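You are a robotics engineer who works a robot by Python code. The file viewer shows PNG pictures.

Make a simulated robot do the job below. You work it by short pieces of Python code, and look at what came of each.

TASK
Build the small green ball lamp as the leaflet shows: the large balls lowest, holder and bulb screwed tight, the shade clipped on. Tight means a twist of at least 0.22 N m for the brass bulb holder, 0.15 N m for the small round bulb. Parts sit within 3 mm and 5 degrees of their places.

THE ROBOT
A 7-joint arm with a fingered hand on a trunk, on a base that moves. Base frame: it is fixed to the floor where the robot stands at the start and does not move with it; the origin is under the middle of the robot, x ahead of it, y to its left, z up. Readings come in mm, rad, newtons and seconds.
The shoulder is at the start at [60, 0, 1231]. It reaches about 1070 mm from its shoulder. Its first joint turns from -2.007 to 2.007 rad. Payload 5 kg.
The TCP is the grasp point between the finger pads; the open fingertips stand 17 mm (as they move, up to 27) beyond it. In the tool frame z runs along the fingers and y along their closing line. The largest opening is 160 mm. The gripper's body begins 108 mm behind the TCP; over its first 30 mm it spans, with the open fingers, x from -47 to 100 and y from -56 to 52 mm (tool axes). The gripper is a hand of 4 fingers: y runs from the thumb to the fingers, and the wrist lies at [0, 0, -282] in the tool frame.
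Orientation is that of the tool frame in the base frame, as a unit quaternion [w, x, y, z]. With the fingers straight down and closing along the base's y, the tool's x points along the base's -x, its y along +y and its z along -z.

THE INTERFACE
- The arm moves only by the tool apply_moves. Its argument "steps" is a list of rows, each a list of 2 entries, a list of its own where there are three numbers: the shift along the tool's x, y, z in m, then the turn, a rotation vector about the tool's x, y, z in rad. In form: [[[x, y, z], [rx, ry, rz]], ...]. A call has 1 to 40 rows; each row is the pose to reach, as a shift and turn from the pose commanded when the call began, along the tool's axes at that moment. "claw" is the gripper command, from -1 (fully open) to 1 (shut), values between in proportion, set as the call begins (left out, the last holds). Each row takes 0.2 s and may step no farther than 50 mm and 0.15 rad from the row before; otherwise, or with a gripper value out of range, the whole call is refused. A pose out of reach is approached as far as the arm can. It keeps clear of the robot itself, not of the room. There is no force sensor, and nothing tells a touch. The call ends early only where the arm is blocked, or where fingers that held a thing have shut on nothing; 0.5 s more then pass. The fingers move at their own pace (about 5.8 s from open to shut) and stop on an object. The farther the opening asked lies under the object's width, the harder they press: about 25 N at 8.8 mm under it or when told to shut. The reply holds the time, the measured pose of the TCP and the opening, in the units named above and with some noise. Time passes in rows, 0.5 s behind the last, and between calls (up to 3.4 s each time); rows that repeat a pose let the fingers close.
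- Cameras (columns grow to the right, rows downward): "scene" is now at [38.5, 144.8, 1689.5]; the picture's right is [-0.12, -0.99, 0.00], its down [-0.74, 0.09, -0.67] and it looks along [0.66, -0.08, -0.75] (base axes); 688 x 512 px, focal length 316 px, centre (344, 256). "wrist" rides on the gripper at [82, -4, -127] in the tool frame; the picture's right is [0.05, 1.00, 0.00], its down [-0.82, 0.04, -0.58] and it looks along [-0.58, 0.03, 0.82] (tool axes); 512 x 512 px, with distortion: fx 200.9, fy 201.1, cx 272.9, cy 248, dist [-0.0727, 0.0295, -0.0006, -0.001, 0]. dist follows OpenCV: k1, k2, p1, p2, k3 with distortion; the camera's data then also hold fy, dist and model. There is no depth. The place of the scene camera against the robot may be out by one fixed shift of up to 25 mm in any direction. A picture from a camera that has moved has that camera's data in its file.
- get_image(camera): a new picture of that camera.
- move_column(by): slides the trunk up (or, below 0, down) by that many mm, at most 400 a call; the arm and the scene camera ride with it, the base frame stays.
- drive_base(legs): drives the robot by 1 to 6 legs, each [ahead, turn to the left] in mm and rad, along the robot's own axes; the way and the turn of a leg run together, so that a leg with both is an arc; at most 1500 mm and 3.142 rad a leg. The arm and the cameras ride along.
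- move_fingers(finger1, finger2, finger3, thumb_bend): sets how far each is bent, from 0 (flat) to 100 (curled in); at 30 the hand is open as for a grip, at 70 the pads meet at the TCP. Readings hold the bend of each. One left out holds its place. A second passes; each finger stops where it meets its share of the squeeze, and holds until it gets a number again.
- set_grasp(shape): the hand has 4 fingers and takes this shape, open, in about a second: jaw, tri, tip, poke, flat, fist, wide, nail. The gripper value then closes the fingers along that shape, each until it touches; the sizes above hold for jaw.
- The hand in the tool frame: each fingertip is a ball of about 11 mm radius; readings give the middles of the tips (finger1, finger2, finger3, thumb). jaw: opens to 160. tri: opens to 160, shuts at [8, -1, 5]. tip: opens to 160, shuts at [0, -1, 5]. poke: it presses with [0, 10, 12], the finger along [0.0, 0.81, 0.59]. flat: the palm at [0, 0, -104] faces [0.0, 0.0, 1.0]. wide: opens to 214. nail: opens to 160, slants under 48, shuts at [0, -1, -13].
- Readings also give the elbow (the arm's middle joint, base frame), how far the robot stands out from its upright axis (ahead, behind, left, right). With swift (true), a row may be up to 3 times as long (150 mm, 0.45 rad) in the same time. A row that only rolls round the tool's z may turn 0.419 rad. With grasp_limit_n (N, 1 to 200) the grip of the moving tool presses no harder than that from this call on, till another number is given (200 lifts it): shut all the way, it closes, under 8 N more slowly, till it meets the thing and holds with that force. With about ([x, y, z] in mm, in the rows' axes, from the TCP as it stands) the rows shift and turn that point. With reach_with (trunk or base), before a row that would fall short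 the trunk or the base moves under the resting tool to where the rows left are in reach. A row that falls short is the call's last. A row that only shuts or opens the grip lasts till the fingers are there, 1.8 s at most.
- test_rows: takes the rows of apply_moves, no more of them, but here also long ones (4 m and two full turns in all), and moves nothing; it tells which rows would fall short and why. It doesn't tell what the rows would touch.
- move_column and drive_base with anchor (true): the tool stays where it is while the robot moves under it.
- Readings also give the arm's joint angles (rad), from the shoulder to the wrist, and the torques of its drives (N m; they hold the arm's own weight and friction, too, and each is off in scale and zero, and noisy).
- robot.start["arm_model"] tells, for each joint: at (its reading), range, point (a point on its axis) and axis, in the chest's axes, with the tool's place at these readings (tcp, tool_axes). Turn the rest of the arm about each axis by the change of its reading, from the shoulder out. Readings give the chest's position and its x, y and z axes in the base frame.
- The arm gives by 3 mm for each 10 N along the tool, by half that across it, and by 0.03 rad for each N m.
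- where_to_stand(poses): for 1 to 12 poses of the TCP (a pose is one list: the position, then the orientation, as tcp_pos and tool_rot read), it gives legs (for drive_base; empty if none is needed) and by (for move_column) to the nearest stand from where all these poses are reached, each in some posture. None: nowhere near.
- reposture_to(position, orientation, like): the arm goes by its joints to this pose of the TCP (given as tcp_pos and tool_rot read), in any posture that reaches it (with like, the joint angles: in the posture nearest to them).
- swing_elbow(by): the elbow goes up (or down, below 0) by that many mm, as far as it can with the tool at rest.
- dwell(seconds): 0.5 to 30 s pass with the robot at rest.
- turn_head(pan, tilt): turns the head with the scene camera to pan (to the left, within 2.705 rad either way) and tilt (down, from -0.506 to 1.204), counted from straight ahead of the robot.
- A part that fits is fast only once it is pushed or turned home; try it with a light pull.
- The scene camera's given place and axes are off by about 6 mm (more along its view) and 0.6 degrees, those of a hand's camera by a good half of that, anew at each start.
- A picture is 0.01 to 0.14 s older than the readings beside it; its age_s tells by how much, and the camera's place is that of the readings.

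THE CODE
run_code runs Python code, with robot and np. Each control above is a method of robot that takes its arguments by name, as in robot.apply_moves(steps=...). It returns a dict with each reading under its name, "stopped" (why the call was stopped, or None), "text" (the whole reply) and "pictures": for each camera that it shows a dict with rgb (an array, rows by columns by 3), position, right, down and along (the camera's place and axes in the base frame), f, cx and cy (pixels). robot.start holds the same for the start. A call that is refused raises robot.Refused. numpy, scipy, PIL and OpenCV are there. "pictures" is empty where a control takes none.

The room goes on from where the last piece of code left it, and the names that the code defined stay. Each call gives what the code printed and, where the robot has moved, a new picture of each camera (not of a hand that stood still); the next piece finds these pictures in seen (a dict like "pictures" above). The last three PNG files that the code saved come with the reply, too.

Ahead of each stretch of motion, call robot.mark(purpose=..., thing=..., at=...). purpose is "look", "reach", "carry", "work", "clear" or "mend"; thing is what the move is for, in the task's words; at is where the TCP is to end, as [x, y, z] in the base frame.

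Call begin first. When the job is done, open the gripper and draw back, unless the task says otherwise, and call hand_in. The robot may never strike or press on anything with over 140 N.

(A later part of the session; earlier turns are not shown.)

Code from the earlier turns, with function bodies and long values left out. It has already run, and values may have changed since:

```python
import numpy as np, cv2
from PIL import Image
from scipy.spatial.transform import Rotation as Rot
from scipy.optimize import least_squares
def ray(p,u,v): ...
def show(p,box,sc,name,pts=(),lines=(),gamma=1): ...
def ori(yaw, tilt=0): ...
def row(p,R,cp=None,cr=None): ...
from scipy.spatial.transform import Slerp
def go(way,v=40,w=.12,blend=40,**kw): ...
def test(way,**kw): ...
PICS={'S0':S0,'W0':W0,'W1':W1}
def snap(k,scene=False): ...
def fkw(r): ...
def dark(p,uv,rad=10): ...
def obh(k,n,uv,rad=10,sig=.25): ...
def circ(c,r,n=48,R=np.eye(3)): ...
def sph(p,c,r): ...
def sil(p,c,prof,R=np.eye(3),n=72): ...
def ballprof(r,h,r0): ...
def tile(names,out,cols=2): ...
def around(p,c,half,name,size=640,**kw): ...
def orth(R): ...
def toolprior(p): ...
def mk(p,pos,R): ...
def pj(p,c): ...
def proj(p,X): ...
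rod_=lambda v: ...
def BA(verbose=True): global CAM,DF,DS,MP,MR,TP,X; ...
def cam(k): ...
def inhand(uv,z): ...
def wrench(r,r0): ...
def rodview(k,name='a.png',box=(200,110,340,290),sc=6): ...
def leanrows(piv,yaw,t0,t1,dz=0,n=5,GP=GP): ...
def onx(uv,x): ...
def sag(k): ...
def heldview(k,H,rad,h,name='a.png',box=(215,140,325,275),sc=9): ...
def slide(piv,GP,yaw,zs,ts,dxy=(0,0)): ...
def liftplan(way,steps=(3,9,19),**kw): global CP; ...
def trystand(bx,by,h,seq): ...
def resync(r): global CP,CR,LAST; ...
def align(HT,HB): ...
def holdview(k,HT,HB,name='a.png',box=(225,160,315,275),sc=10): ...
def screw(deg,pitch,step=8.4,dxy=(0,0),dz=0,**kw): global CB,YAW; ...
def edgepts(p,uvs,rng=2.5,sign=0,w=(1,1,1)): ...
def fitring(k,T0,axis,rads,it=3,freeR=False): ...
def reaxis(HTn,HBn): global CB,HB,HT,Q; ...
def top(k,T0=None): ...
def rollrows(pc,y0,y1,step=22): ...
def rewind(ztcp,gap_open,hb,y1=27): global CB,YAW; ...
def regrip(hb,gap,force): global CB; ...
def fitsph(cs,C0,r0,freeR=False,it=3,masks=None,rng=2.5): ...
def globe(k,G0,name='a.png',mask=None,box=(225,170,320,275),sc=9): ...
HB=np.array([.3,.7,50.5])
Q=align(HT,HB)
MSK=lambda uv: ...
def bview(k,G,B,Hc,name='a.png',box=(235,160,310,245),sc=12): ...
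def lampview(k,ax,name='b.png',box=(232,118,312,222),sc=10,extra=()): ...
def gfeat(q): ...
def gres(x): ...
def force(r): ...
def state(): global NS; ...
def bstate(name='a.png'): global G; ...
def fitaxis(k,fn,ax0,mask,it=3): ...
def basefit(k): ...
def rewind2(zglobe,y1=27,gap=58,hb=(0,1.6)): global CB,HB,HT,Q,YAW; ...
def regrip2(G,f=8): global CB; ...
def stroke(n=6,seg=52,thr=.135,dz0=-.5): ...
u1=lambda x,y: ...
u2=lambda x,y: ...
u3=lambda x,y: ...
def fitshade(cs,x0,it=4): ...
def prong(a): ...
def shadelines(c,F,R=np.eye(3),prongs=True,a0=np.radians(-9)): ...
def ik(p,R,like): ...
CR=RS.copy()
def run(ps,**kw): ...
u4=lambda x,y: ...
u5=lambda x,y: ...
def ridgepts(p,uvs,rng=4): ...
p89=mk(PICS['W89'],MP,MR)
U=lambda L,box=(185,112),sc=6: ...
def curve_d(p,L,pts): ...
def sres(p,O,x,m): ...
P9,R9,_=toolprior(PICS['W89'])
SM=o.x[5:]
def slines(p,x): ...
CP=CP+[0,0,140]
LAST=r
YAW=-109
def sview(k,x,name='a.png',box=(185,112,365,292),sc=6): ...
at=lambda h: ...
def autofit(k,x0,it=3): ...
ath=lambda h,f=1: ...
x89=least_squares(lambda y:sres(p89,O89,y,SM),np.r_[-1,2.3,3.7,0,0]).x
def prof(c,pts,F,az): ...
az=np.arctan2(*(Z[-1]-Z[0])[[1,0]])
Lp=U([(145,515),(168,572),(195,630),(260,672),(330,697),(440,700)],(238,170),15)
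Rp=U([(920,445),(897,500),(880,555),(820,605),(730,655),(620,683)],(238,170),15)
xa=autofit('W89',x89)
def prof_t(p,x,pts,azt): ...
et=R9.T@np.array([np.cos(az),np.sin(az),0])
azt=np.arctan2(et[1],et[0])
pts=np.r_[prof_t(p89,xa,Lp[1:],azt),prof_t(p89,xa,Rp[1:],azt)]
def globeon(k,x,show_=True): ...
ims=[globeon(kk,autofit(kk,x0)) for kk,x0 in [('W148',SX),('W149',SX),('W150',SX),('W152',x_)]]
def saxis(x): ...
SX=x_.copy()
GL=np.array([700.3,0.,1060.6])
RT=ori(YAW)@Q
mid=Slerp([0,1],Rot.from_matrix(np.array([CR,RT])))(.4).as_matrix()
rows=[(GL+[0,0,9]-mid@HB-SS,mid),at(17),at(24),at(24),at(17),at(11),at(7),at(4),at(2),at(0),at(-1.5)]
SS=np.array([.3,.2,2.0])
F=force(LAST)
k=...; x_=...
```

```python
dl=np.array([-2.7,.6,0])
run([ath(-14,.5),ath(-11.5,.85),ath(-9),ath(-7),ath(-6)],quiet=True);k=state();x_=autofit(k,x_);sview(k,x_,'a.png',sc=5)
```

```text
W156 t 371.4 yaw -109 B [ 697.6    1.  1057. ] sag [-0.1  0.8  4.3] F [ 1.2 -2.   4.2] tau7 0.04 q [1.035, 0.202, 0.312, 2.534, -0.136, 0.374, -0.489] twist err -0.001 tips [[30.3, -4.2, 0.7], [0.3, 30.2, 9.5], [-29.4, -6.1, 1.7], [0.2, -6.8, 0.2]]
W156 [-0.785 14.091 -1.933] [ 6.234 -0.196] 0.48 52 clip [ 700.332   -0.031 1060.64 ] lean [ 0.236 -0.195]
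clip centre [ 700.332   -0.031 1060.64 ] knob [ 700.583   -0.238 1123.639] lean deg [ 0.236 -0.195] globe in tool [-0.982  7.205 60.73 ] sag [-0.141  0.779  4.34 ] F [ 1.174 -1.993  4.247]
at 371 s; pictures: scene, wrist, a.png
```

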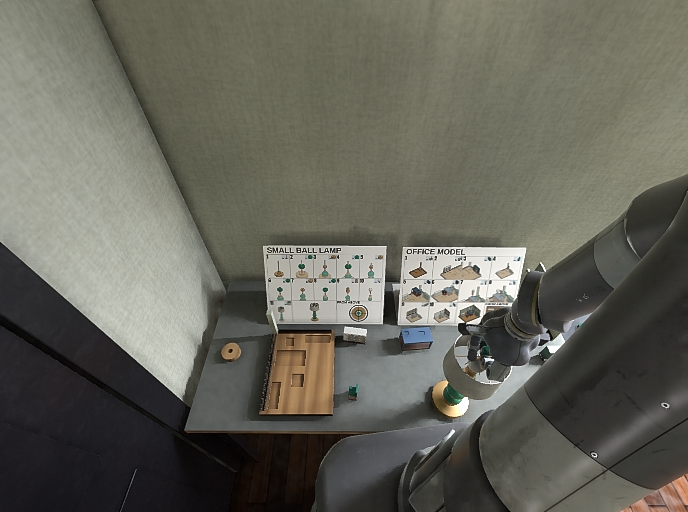

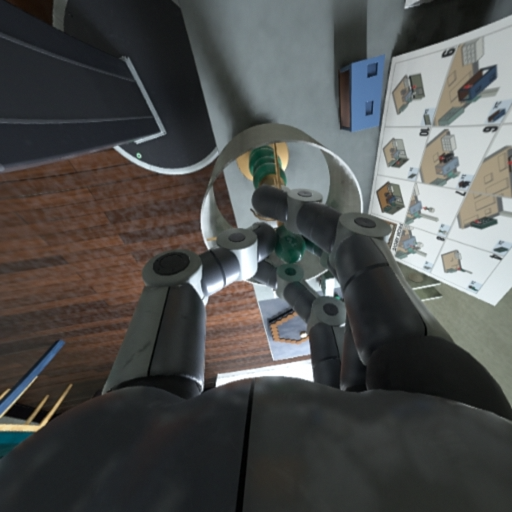

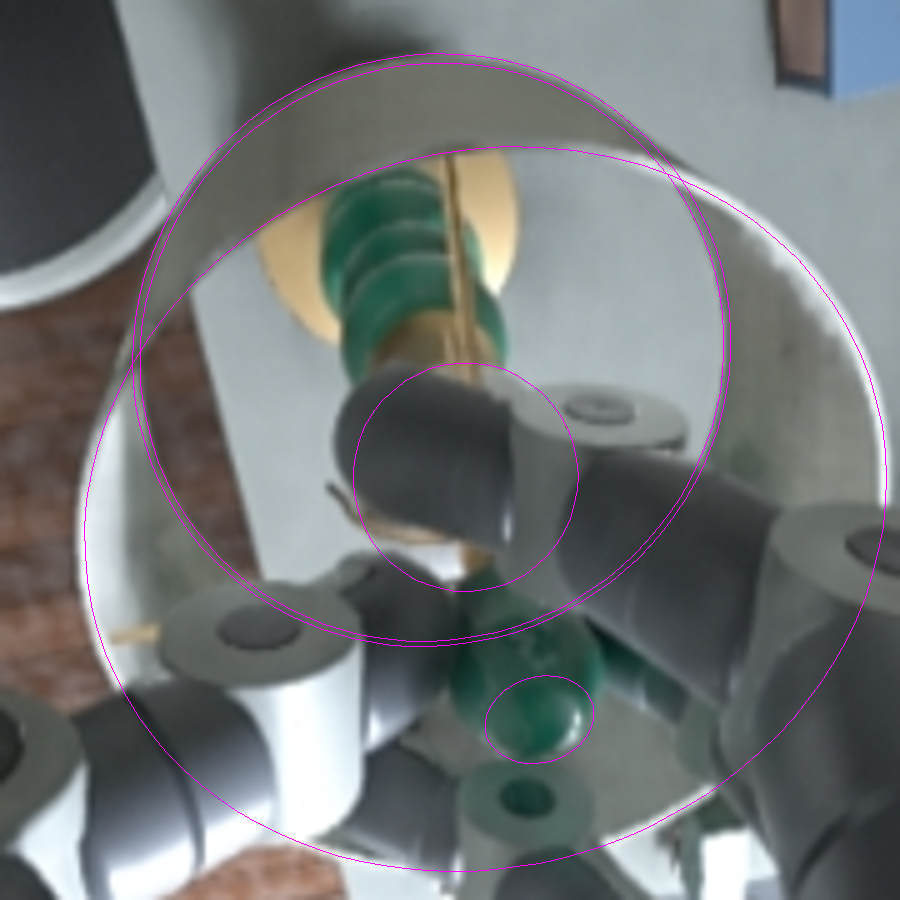

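```python
dl=np.array([-2.7,.3,0])
run([ath(-4.6),ath(-3.3)],quiet=True);k=state();x_=autofit(k,x_);sview(k,x_,'a.png',sc=5)
def status(k,x):
    P_,R,_=toolprior(PICS[k]);a,b=saxis(x);return (P_+R@b)[2],np.degrees(np.linalg.norm((R@(a-b)/63)[:2]))
z_,l_=status(k,x_)
if l_<.8 and force(LAST)[2]>-1.8:
    run([ath(-2.2)],quiet=True);k=state();x_=autofit(k,x_);sview(k,x_,'b.png',sc=5)
```

```text
W157 t 371.9 yaw -109 B [ 698.1    1.1 1057.4] sag [0.6 1.1 2.1] F [ 2.3 -1.3 -0.4] tau7 -0.02 q [1.033, 0.202, 0.312, 2.531, -0.138, 0.38, -0.49] twist err -0.0 tips [[30.3, -4.2, 0.7], [0.3, 30.2, 9.5], [-29.4, -6.1, 1.7], [0.2, -6.8, 0.2]]
W157 [-0.633 14.028 -1.405] [ 5.838 -0.516] 0.39 50 clip [ 701.224   -0.232 1060.468] lean [0.164 0.167]
clip centre [ 701.224   -0.232 1060.468] knob [ 701.399   -0.055 1123.467] lean deg [0.164 0.167] globe in tool [-1.281  6.689 61.039] sag [0.619 1.112 2.051] F [ 2.302 -1.299 -0.358]
W158 t 372.3 yaw -109 B [ 698.2    0.8 1057.8] sag [0.8 0.8 1.4] F [ 1.9 -0.9 -0.5] tau7 0.06 q [1.033, 0.201, 0.311, 2.529, -0.138, 0.384, -0.49] twist err -0.001 tips [[30.3, -4.2, 0.7], [0.3, 30.2, 9.5], [-29.4, -6.1, 1.7], [0.2, -6.8, 0.2]]
W158 [-0.645 13.827 -0.986] [ 5.69  -0.551] 0.38 51 clip [ 701.28    -0.552 1060.433] lean [0.093 0.196]
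clip centre [ 701.28    -0.552 1060.433] knob [ 701.379   -0.343 1123.432] lean deg [0.093 0.196] globe in tool [-1.047  6.496 61.426] sag [0.754 0.795 1.371] F [ 1.947 -0.875 -0.457]
at 372 s; pictures: scene, wrist, a.png, b.png
```

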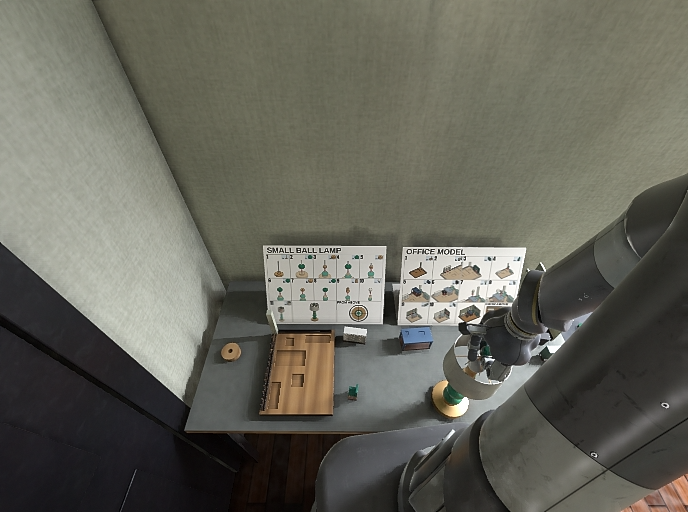

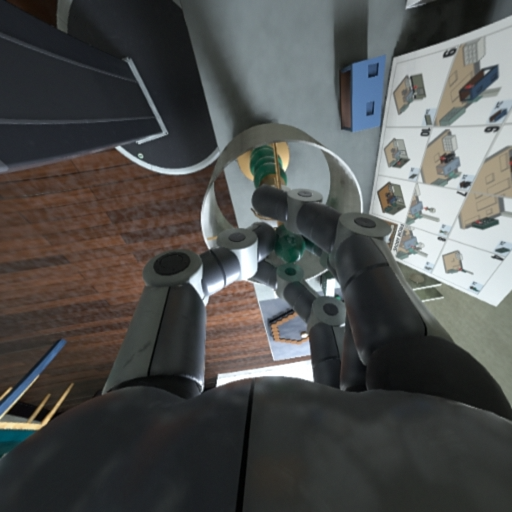

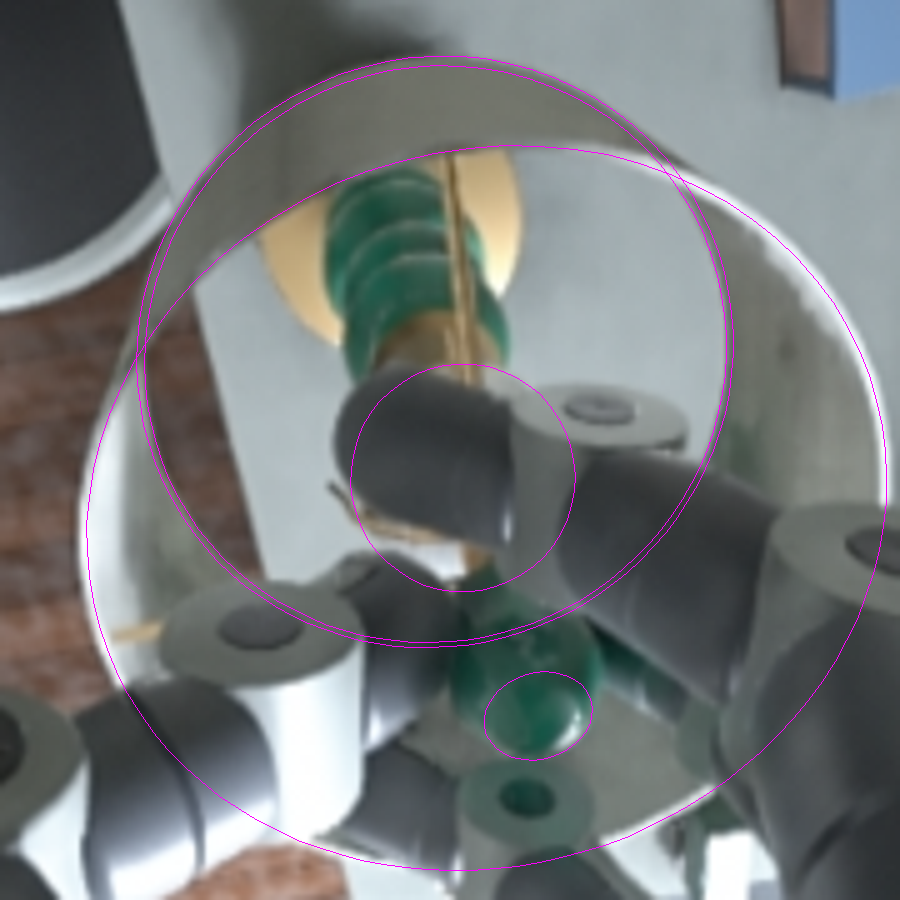

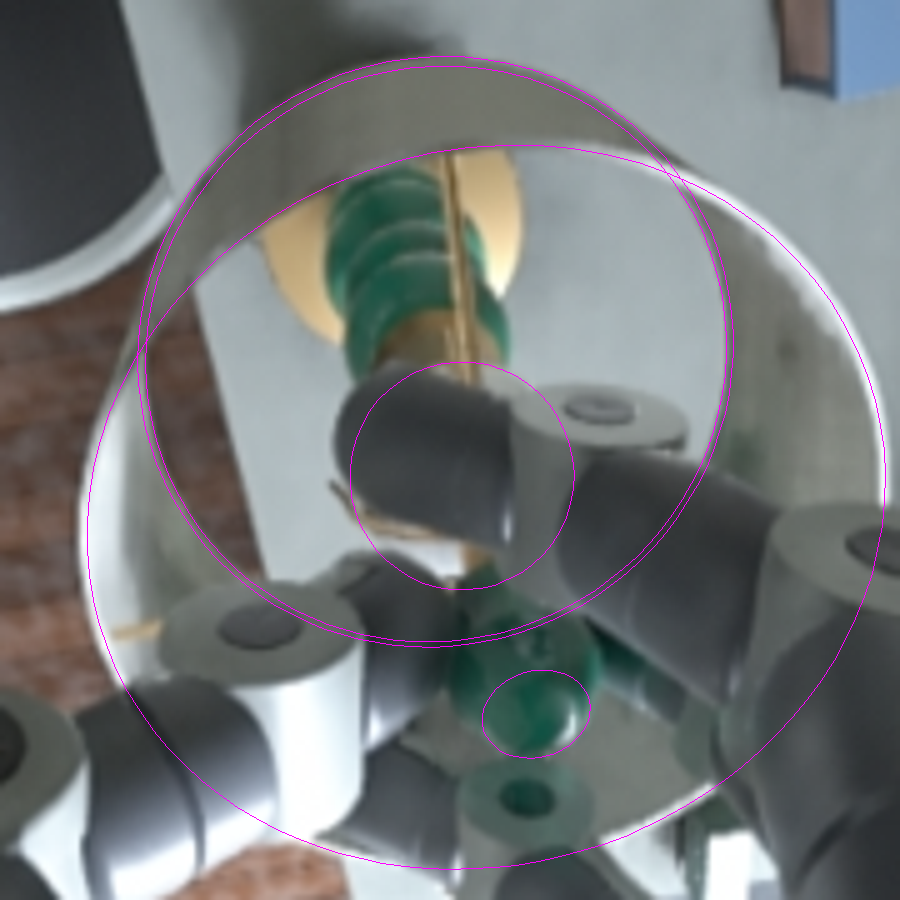

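```python
dl=np.array([-2.3,.2,0])
for h,nm in [(-1.1,'a.png'),(0,'b.png')]:
    run([ath(h)],quiet=True);k=state();x_=autofit(k,x_);sview(k,x_,nm,sc=5)
    z_,l_=status(k,x_)
    if l_>.8 or force(LAST)[2]<-3: break
```

```text
W159 t 372.8 yaw -109 B [ 698.     0.5 1058.4] sag [0.4 0.5 0.9] F [ 1.5  2.  -2.5] tau7 0.07 q [1.033, 0.202, 0.311, 2.525, -0.141, 0.393, -0.496] twist err 0.001 tips [[30.3, -4.2, 0.7], [0.3, 30.2, 9.5], [-29.4, -6.1, 1.7], [0.5, -7.9, 1.7]]
W159 [-0.586 13.466 -0.516] [ 5.61  -0.276] 0.22 49 clip [ 701.078   -0.442 1060.522] lean [ 0.067 -0.128]
clip centre [ 701.078   -0.442 1060.522] knob [ 701.15    -0.578 1123.522] lean deg [ 0.067 -0.128] globe in tool [-0.723  6.44  62.021] sag [0.383 0.469 0.901] F [ 1.484  1.954 -2.497]
W160 t 373.3 yaw -109 B [ 697.6    0.4 1058.4] sag [ 0.   0.3 -0.2] F [ 1.   2.6 -3.6] tau7 0.11 q [1.033, 0.201, 0.311, 2.524, -0.141, 0.396, -0.496] twist err 0.001 tips [[30.3, -4.2, 0.7], [0.3, 30.2, 9.5], [-29.4, -6.1, 1.7], [0.5, -7.9, 1.7]]
W160 [-0.547 13.083 -0.083] [ 5.498 -0.347] 0.36 50 clip [ 700.464   -0.513 1060.086] lean [ 0.017 -0.041]
clip centre [ 700.464   -0.513 1060.086] knob [ 700.483   -0.556 1123.086] lean deg [ 0.017 -0.041] globe in tool [-0.493  6.775 62.087] sag [ 0.024  0.347 -0.158] F [ 0.967  2.598 -3.603]
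at 373 s; pictures: scene, wrist, a.png, b.png
```

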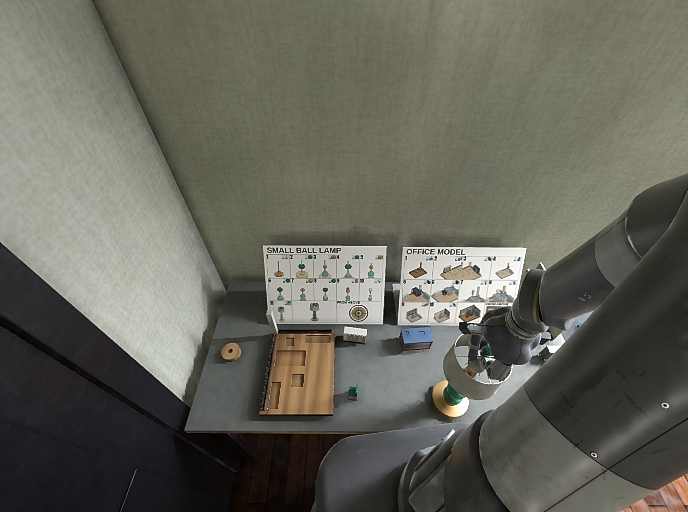

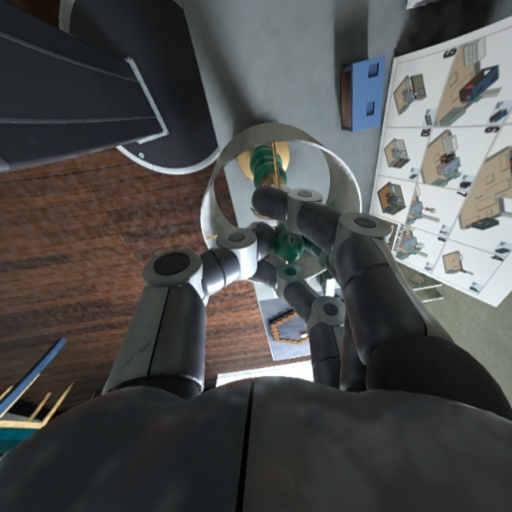

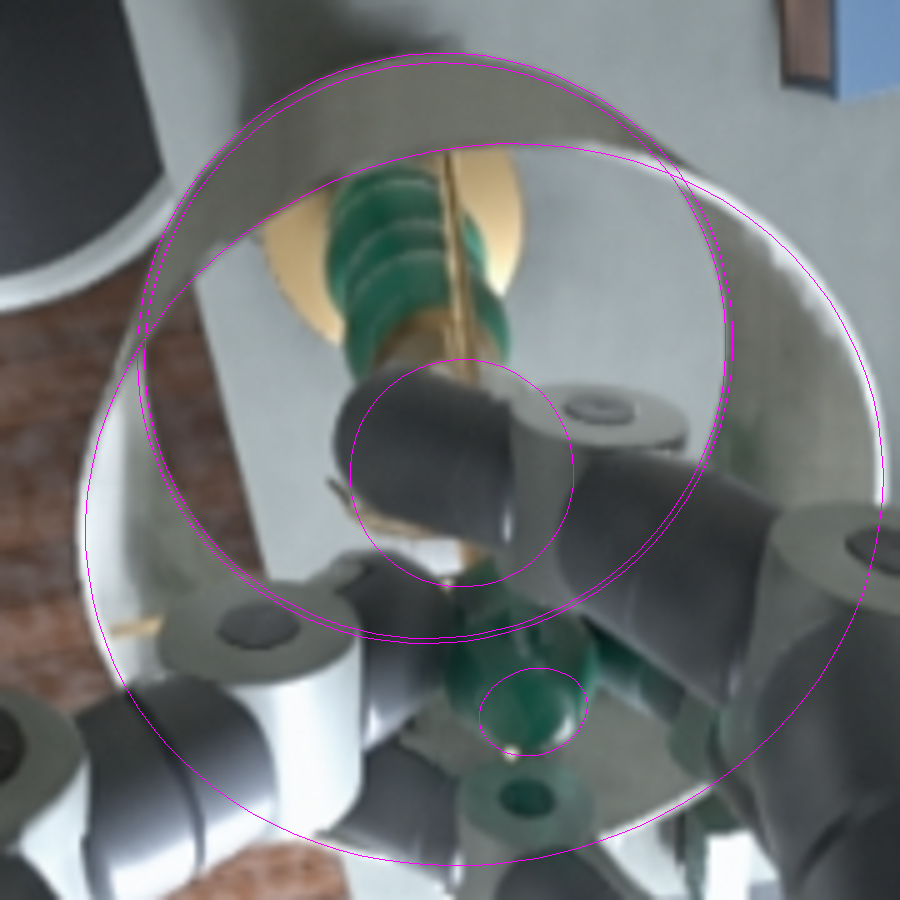

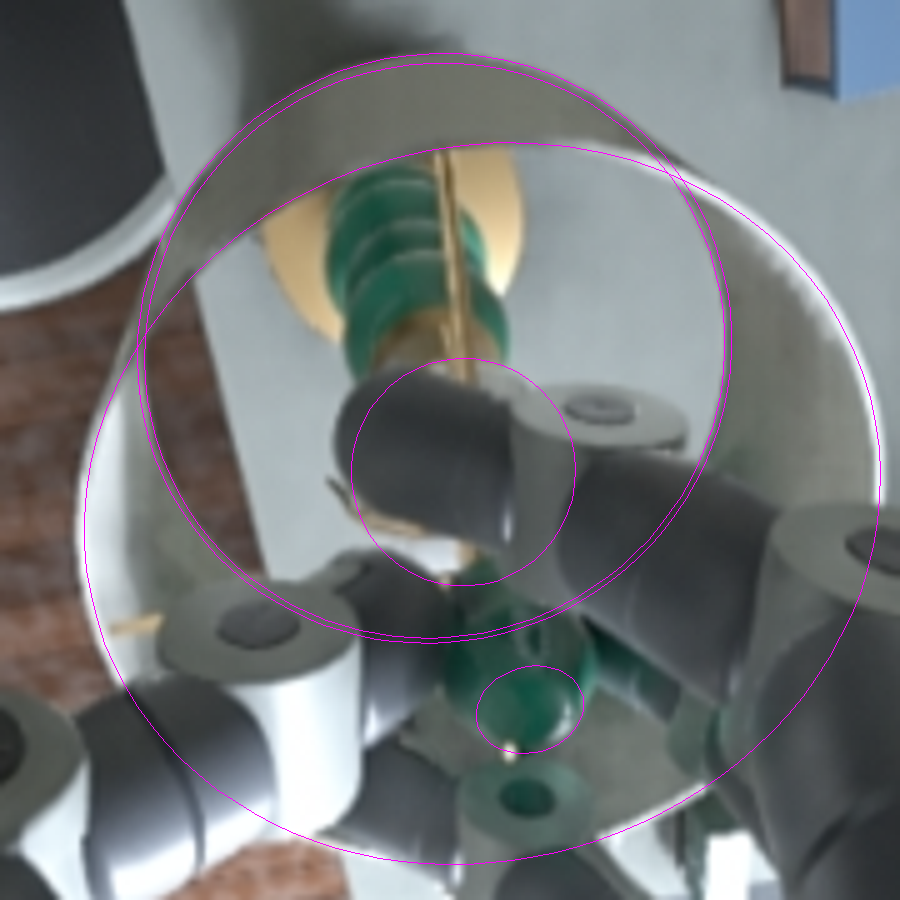

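```python
robot.mark(purpose='clear',thing='shade',at=[690,3,1230])
dl=np.array([-2.3,.7,0]);r0=ath(-2.5)
ty=RT[:,1].copy();ty[2]=0
dl=dl+ty*4
run([r0,ath(-3.5),ath(-3.5)],force=17,quiet=True);k=state();x_=autofit(k,x_+[0,-3,0,0,0]);sview(k,x_,'a.png',sc=5)
```

```text
W161 t 374.1 yaw -109 B [ 699.4    1.  1058.3] sag [-1.9  1.7  3.2] F [-4.   3.1  4.1] tau7 0.06 q [1.025, 0.208, 0.307, 2.519, -0.148, 0.396, -0.487] twist err 0.002 tips [[29.9, -2.4, 3.0], [-0.5, 28.8, 8.8], [-29.7, -3.4, 2.3], [-0.3, -8.6, 1.6]]
W161 [-0.637 11.933 -0.539] [ 5.695 -0.274] 0.17 49 clip [ 700.91     0.495 1060.262] lean [ 0.222 -0.183]
clip centre [ 700.91     0.495 1060.262] knob [ 701.146    0.3   1123.261] lean deg [ 0.222 -0.183] globe in tool [-1.6    5.299 61.769] sag [-1.926  1.697  3.18 ] F [-3.989  3.118  4.143]
at 374 s; pictures: scene, wrist, a.png
```

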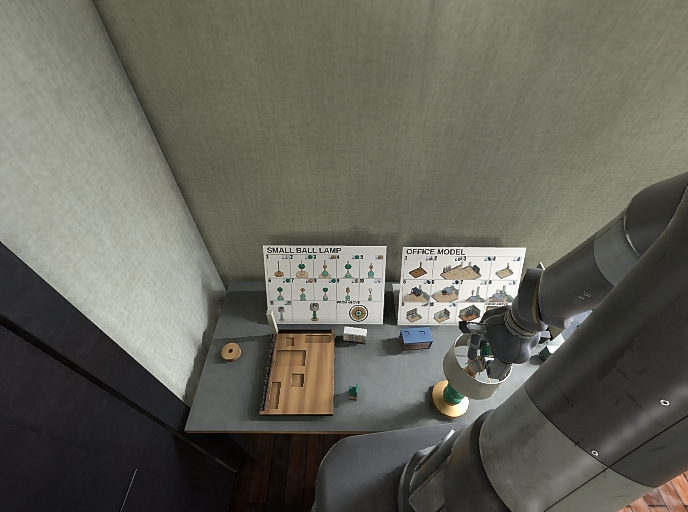

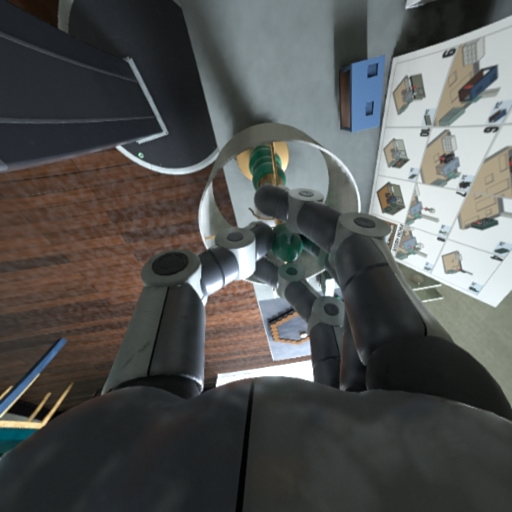

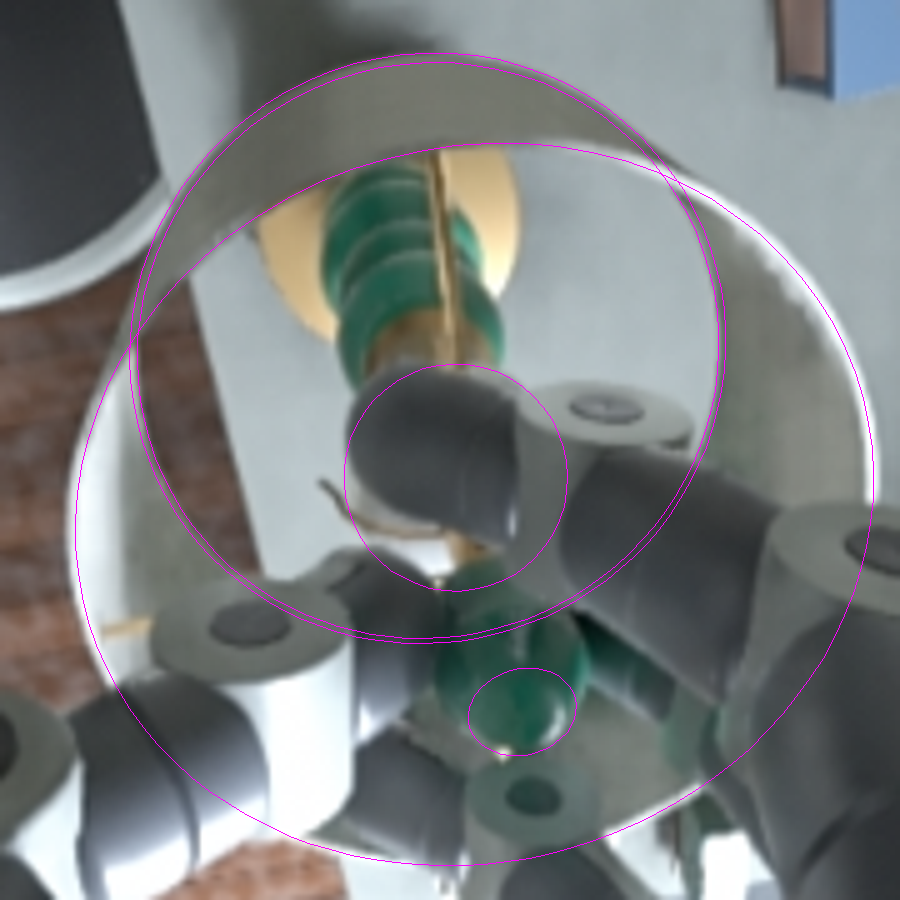

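```python
d0=dl.copy();rows=[]
for s_ in (1.5,3.5,5,5,5,5):
    dl=d0+ty*s_;rows.append(ath(-2.5))
run(rows,gap=56,force=10);k=state();x_=autofit(k,x_+[0,-7,0,0,0]);sview(k,x_,'a.png',sc=6)
```

```text
t 375.8 stop None tcp [ 696.1    1.5 1120.4] err [-0.695  0.075  0.981] rot err [0.    0.002 0.   ] gap 58.4 bend [56.0, 56.0, 56.0, 55.0]
  tips [[30.0, 39.1, 6.0], [0.5, 39.2, 5.5], [-30.0, 38.0, 7.9], [-0.5, -43.5, 4.0]] 
  q [1.009, 0.22, 0.3, 2.503, -0.159, 0.4, -0.466] tau [-0.33, -9.04, 1.07, -5.43, -0.01, -0.18, -0.04] chest [378.7, 229.6, 1371.5] elbow [511.7, 127.3, 1740.7]
W162 t 375.8 yaw -109 B [ 705.1   -1.9 1056.9] sag [-0.9  0.5  0.8] F [-0.6 -0.2  0.3] tau7 -0.04 q [1.009, 0.22, 0.3, 2.503, -0.159, 0.4, -0.466] twist err -0.0 tips [[30.0, 39.1, 6.0], [0.5, 39.2, 5.5], [-30.0, 38.0, 7.9], [-0.5, -43.5, 4.0]]
W162 [-0.833  5.476 -2.676] [ 5.389 -0.445] 0.33 33 clip [ 700.516   -0.711 1060.379] lean [0.051 0.101]
clip centre [ 700.516   -0.711 1060.379] knob [ 700.57    -0.603 1123.379] lean deg [0.051 0.101] globe in tool [-0.718 -0.855 59.786] sag [-0.865  0.471  0.788] F [-0.61  -0.24   0.323]
at 376 s; pictures: scene, wrist, a.png
```

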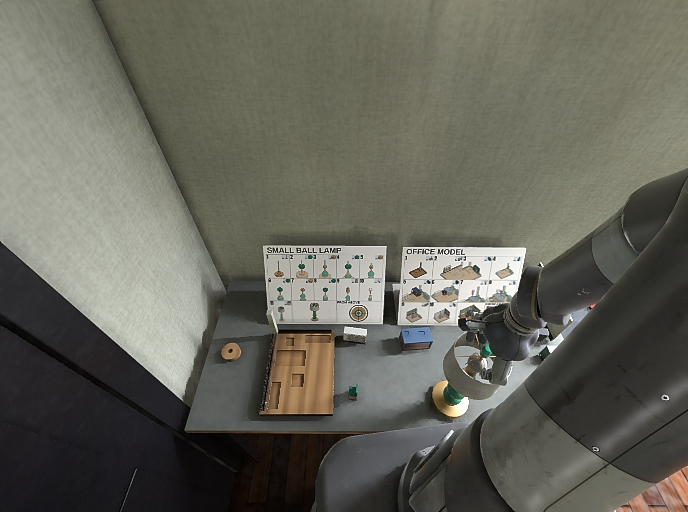

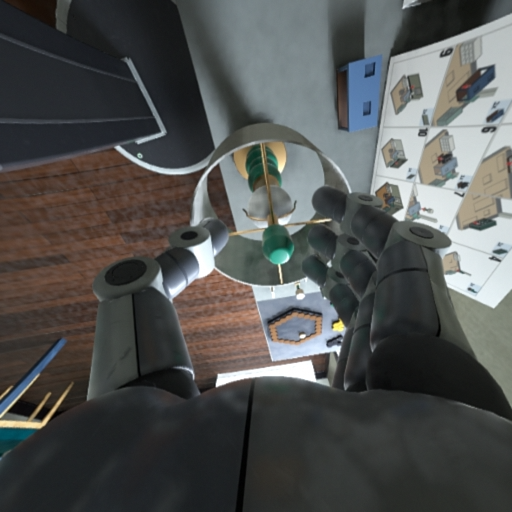

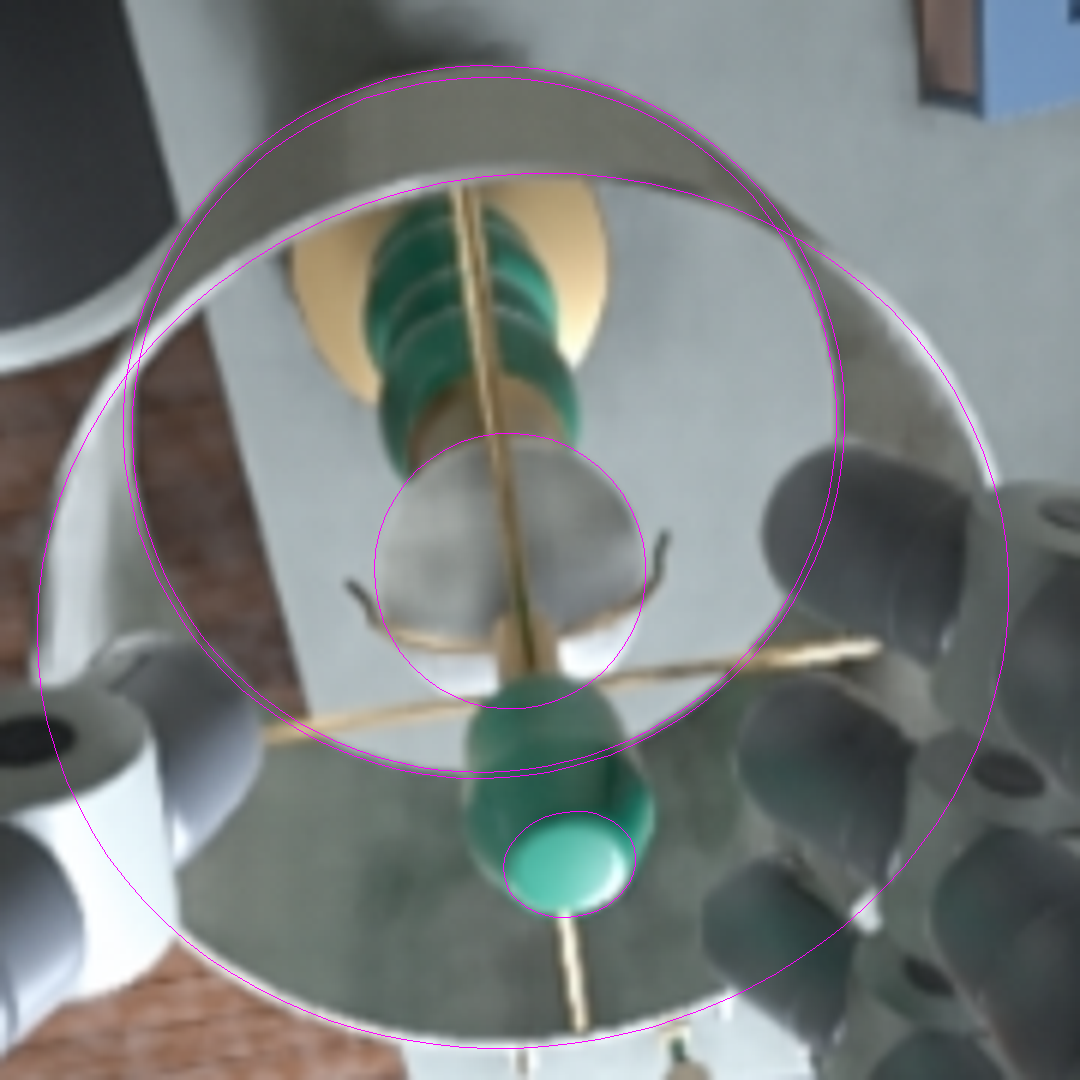

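```python
robot.mark(purpose='clear',thing='shade',at=[800,-120,1260])
way=[(CP+[0,0,62],CR),(np.array([800,-120,1260.]),ori(-109))]
test(way,v=32,blend=20)
go(way,v=32,blend=20,gap=100)
snap(94,scene=True)
c=cam('S94');around(c,np.array([700,0,950.]),55,'a.png',size=990,gamma=.85)
c=cam('W94');F_=np.array([700.5,-.3,1123.4])
around(c,np.array([700,0,1040.]),110,'b.png',size=990,gamma=.85,lines=[circ(F_-[0,0,SM[0]],SM[1],90),circ(F_-[0,0,112],SM[3],90),sph(c,GL,22.5),circ(np.r_[700.3,0,800.5],55.5)])
print([k for k in PICS if k[0]=='S'])
Image.fromarray(np.vstack([np.asarray(robot.start['pictures']['scene']['rgb']).astype(np.uint8),np.asarray(PICS['S84']['rgb']).astype(np.uint8)])).resize((1032,1536)).save('c.png')
```

```text
every row is in reach
t 378.1 stop None tcp [ 802.8 -122.  1261.7] err [ 2.8 -2.   1.7] rot err [-0.    -0.003  0.001] gap 99.4 bend [45.0, 45.0, 45.0, 45.0]
  tips [[29.7, 60.2, 6.8], [0.1, 60.2, 7.3], [-30.3, 59.6, 8.0], [-0.2, -62.2, 4.1]] 
  q [1.012, 0.319, 0.33, 1.854, -0.435, 1.155, -0.651] tau [-0.53, -13.54, 1.93, -9.93, -0.06, 0.0, 0.07] chest [378.8, 229.9, 1371.2] elbow [526.4, 98.7, 1727.8]
cam in read tool [  81.655   -5.901 -127.679] in cmd [  80.612   -3.009 -129.4  ]
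['S0', 'S2', 'S4', 'S5', 'S6', 'S10', 'S11', 'S16', 'S36', 'S37', 'S42', 'S54', 'S59', 'S71', 'S75', 'S122', 'S80', 'S81', 'S84', 'S85', 'S86', 'S92', 'S94']
at 378 s; pictures: scene, wrist, a.png, b.png, c.png
```

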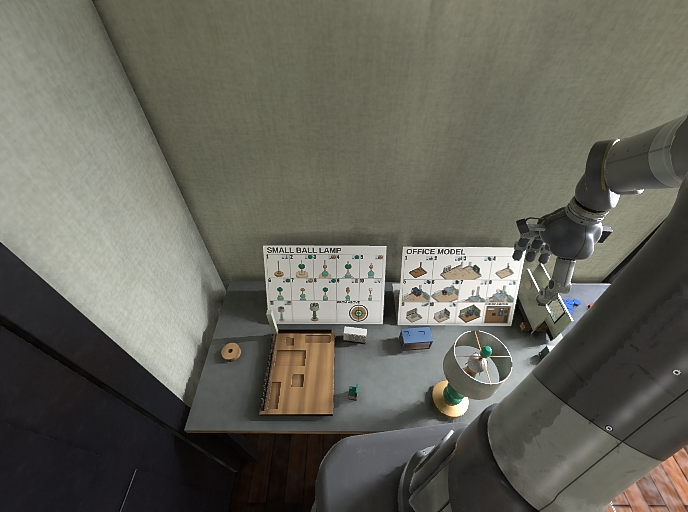

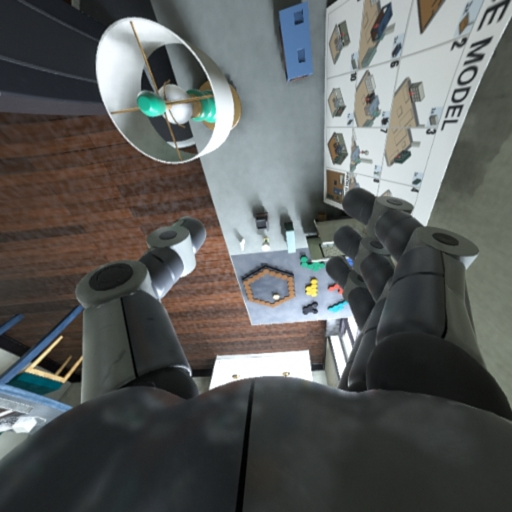

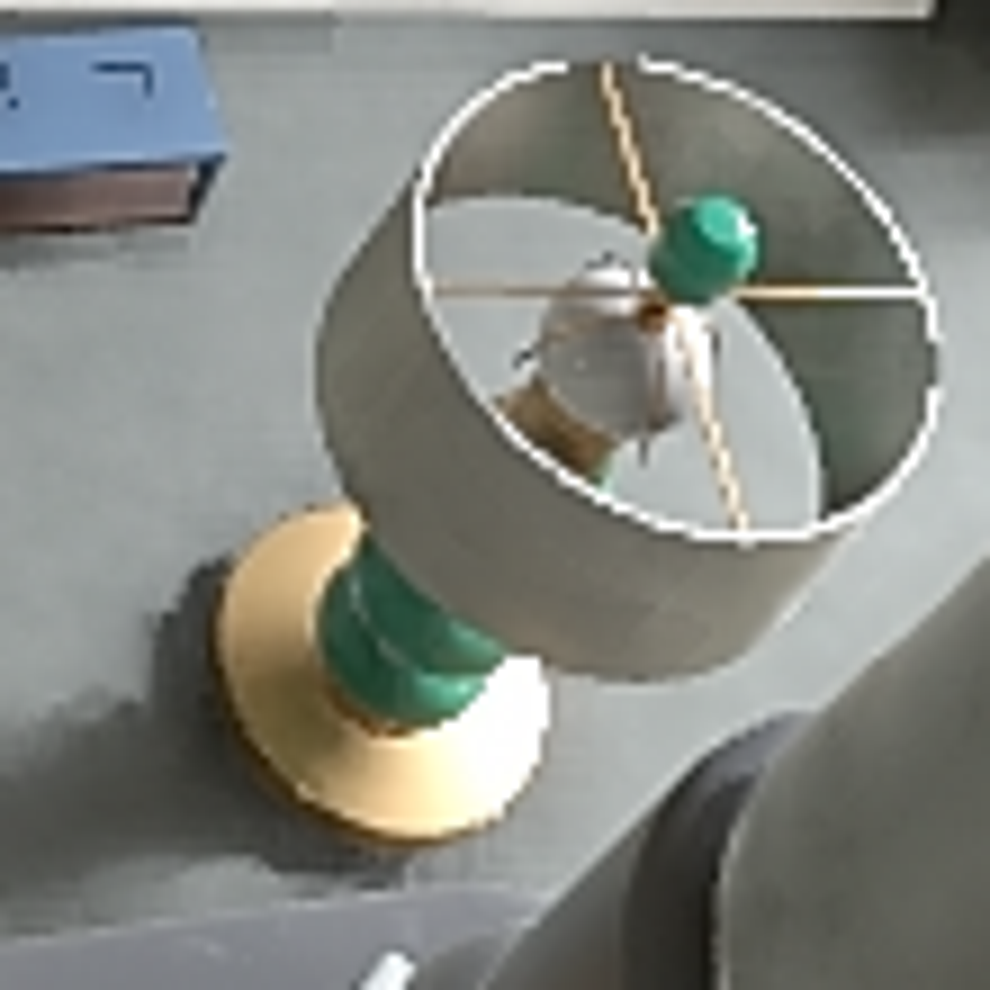

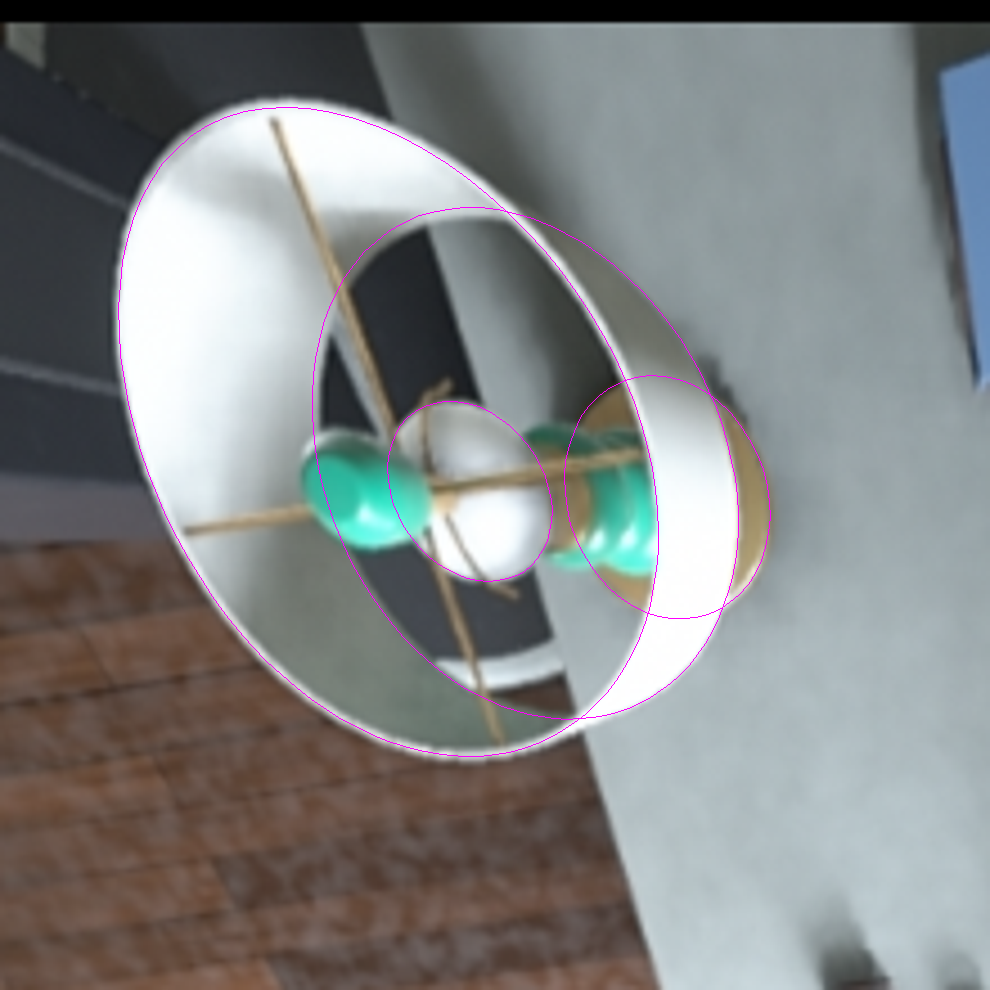

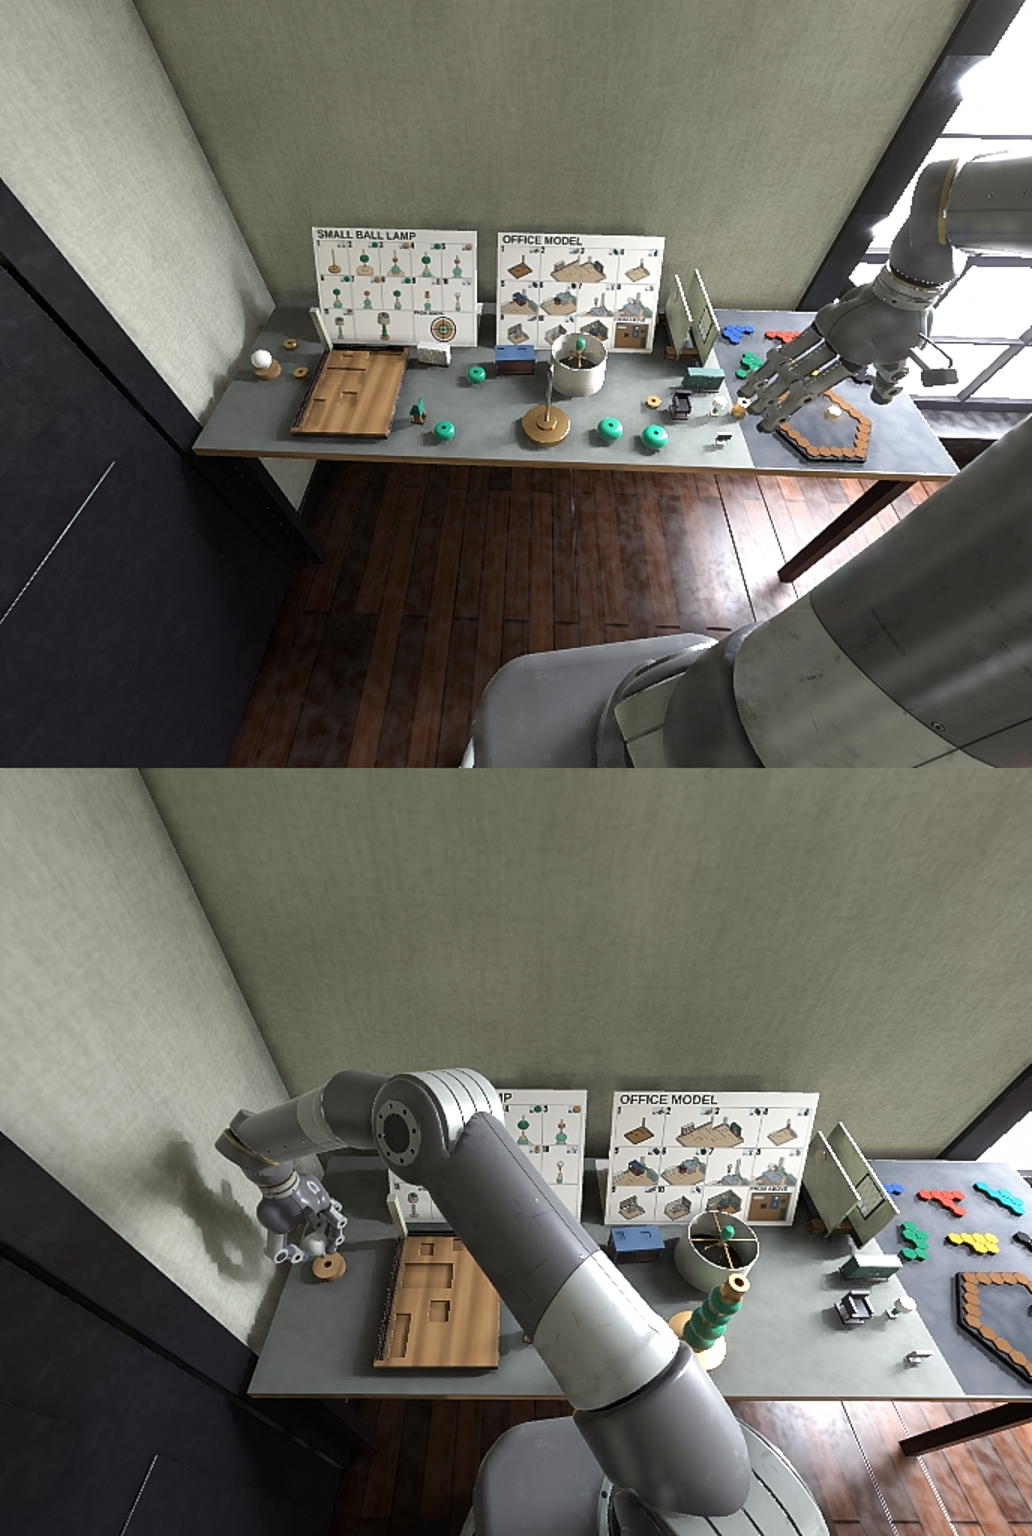

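Request:
hand_in()

```text
Handed in.
```

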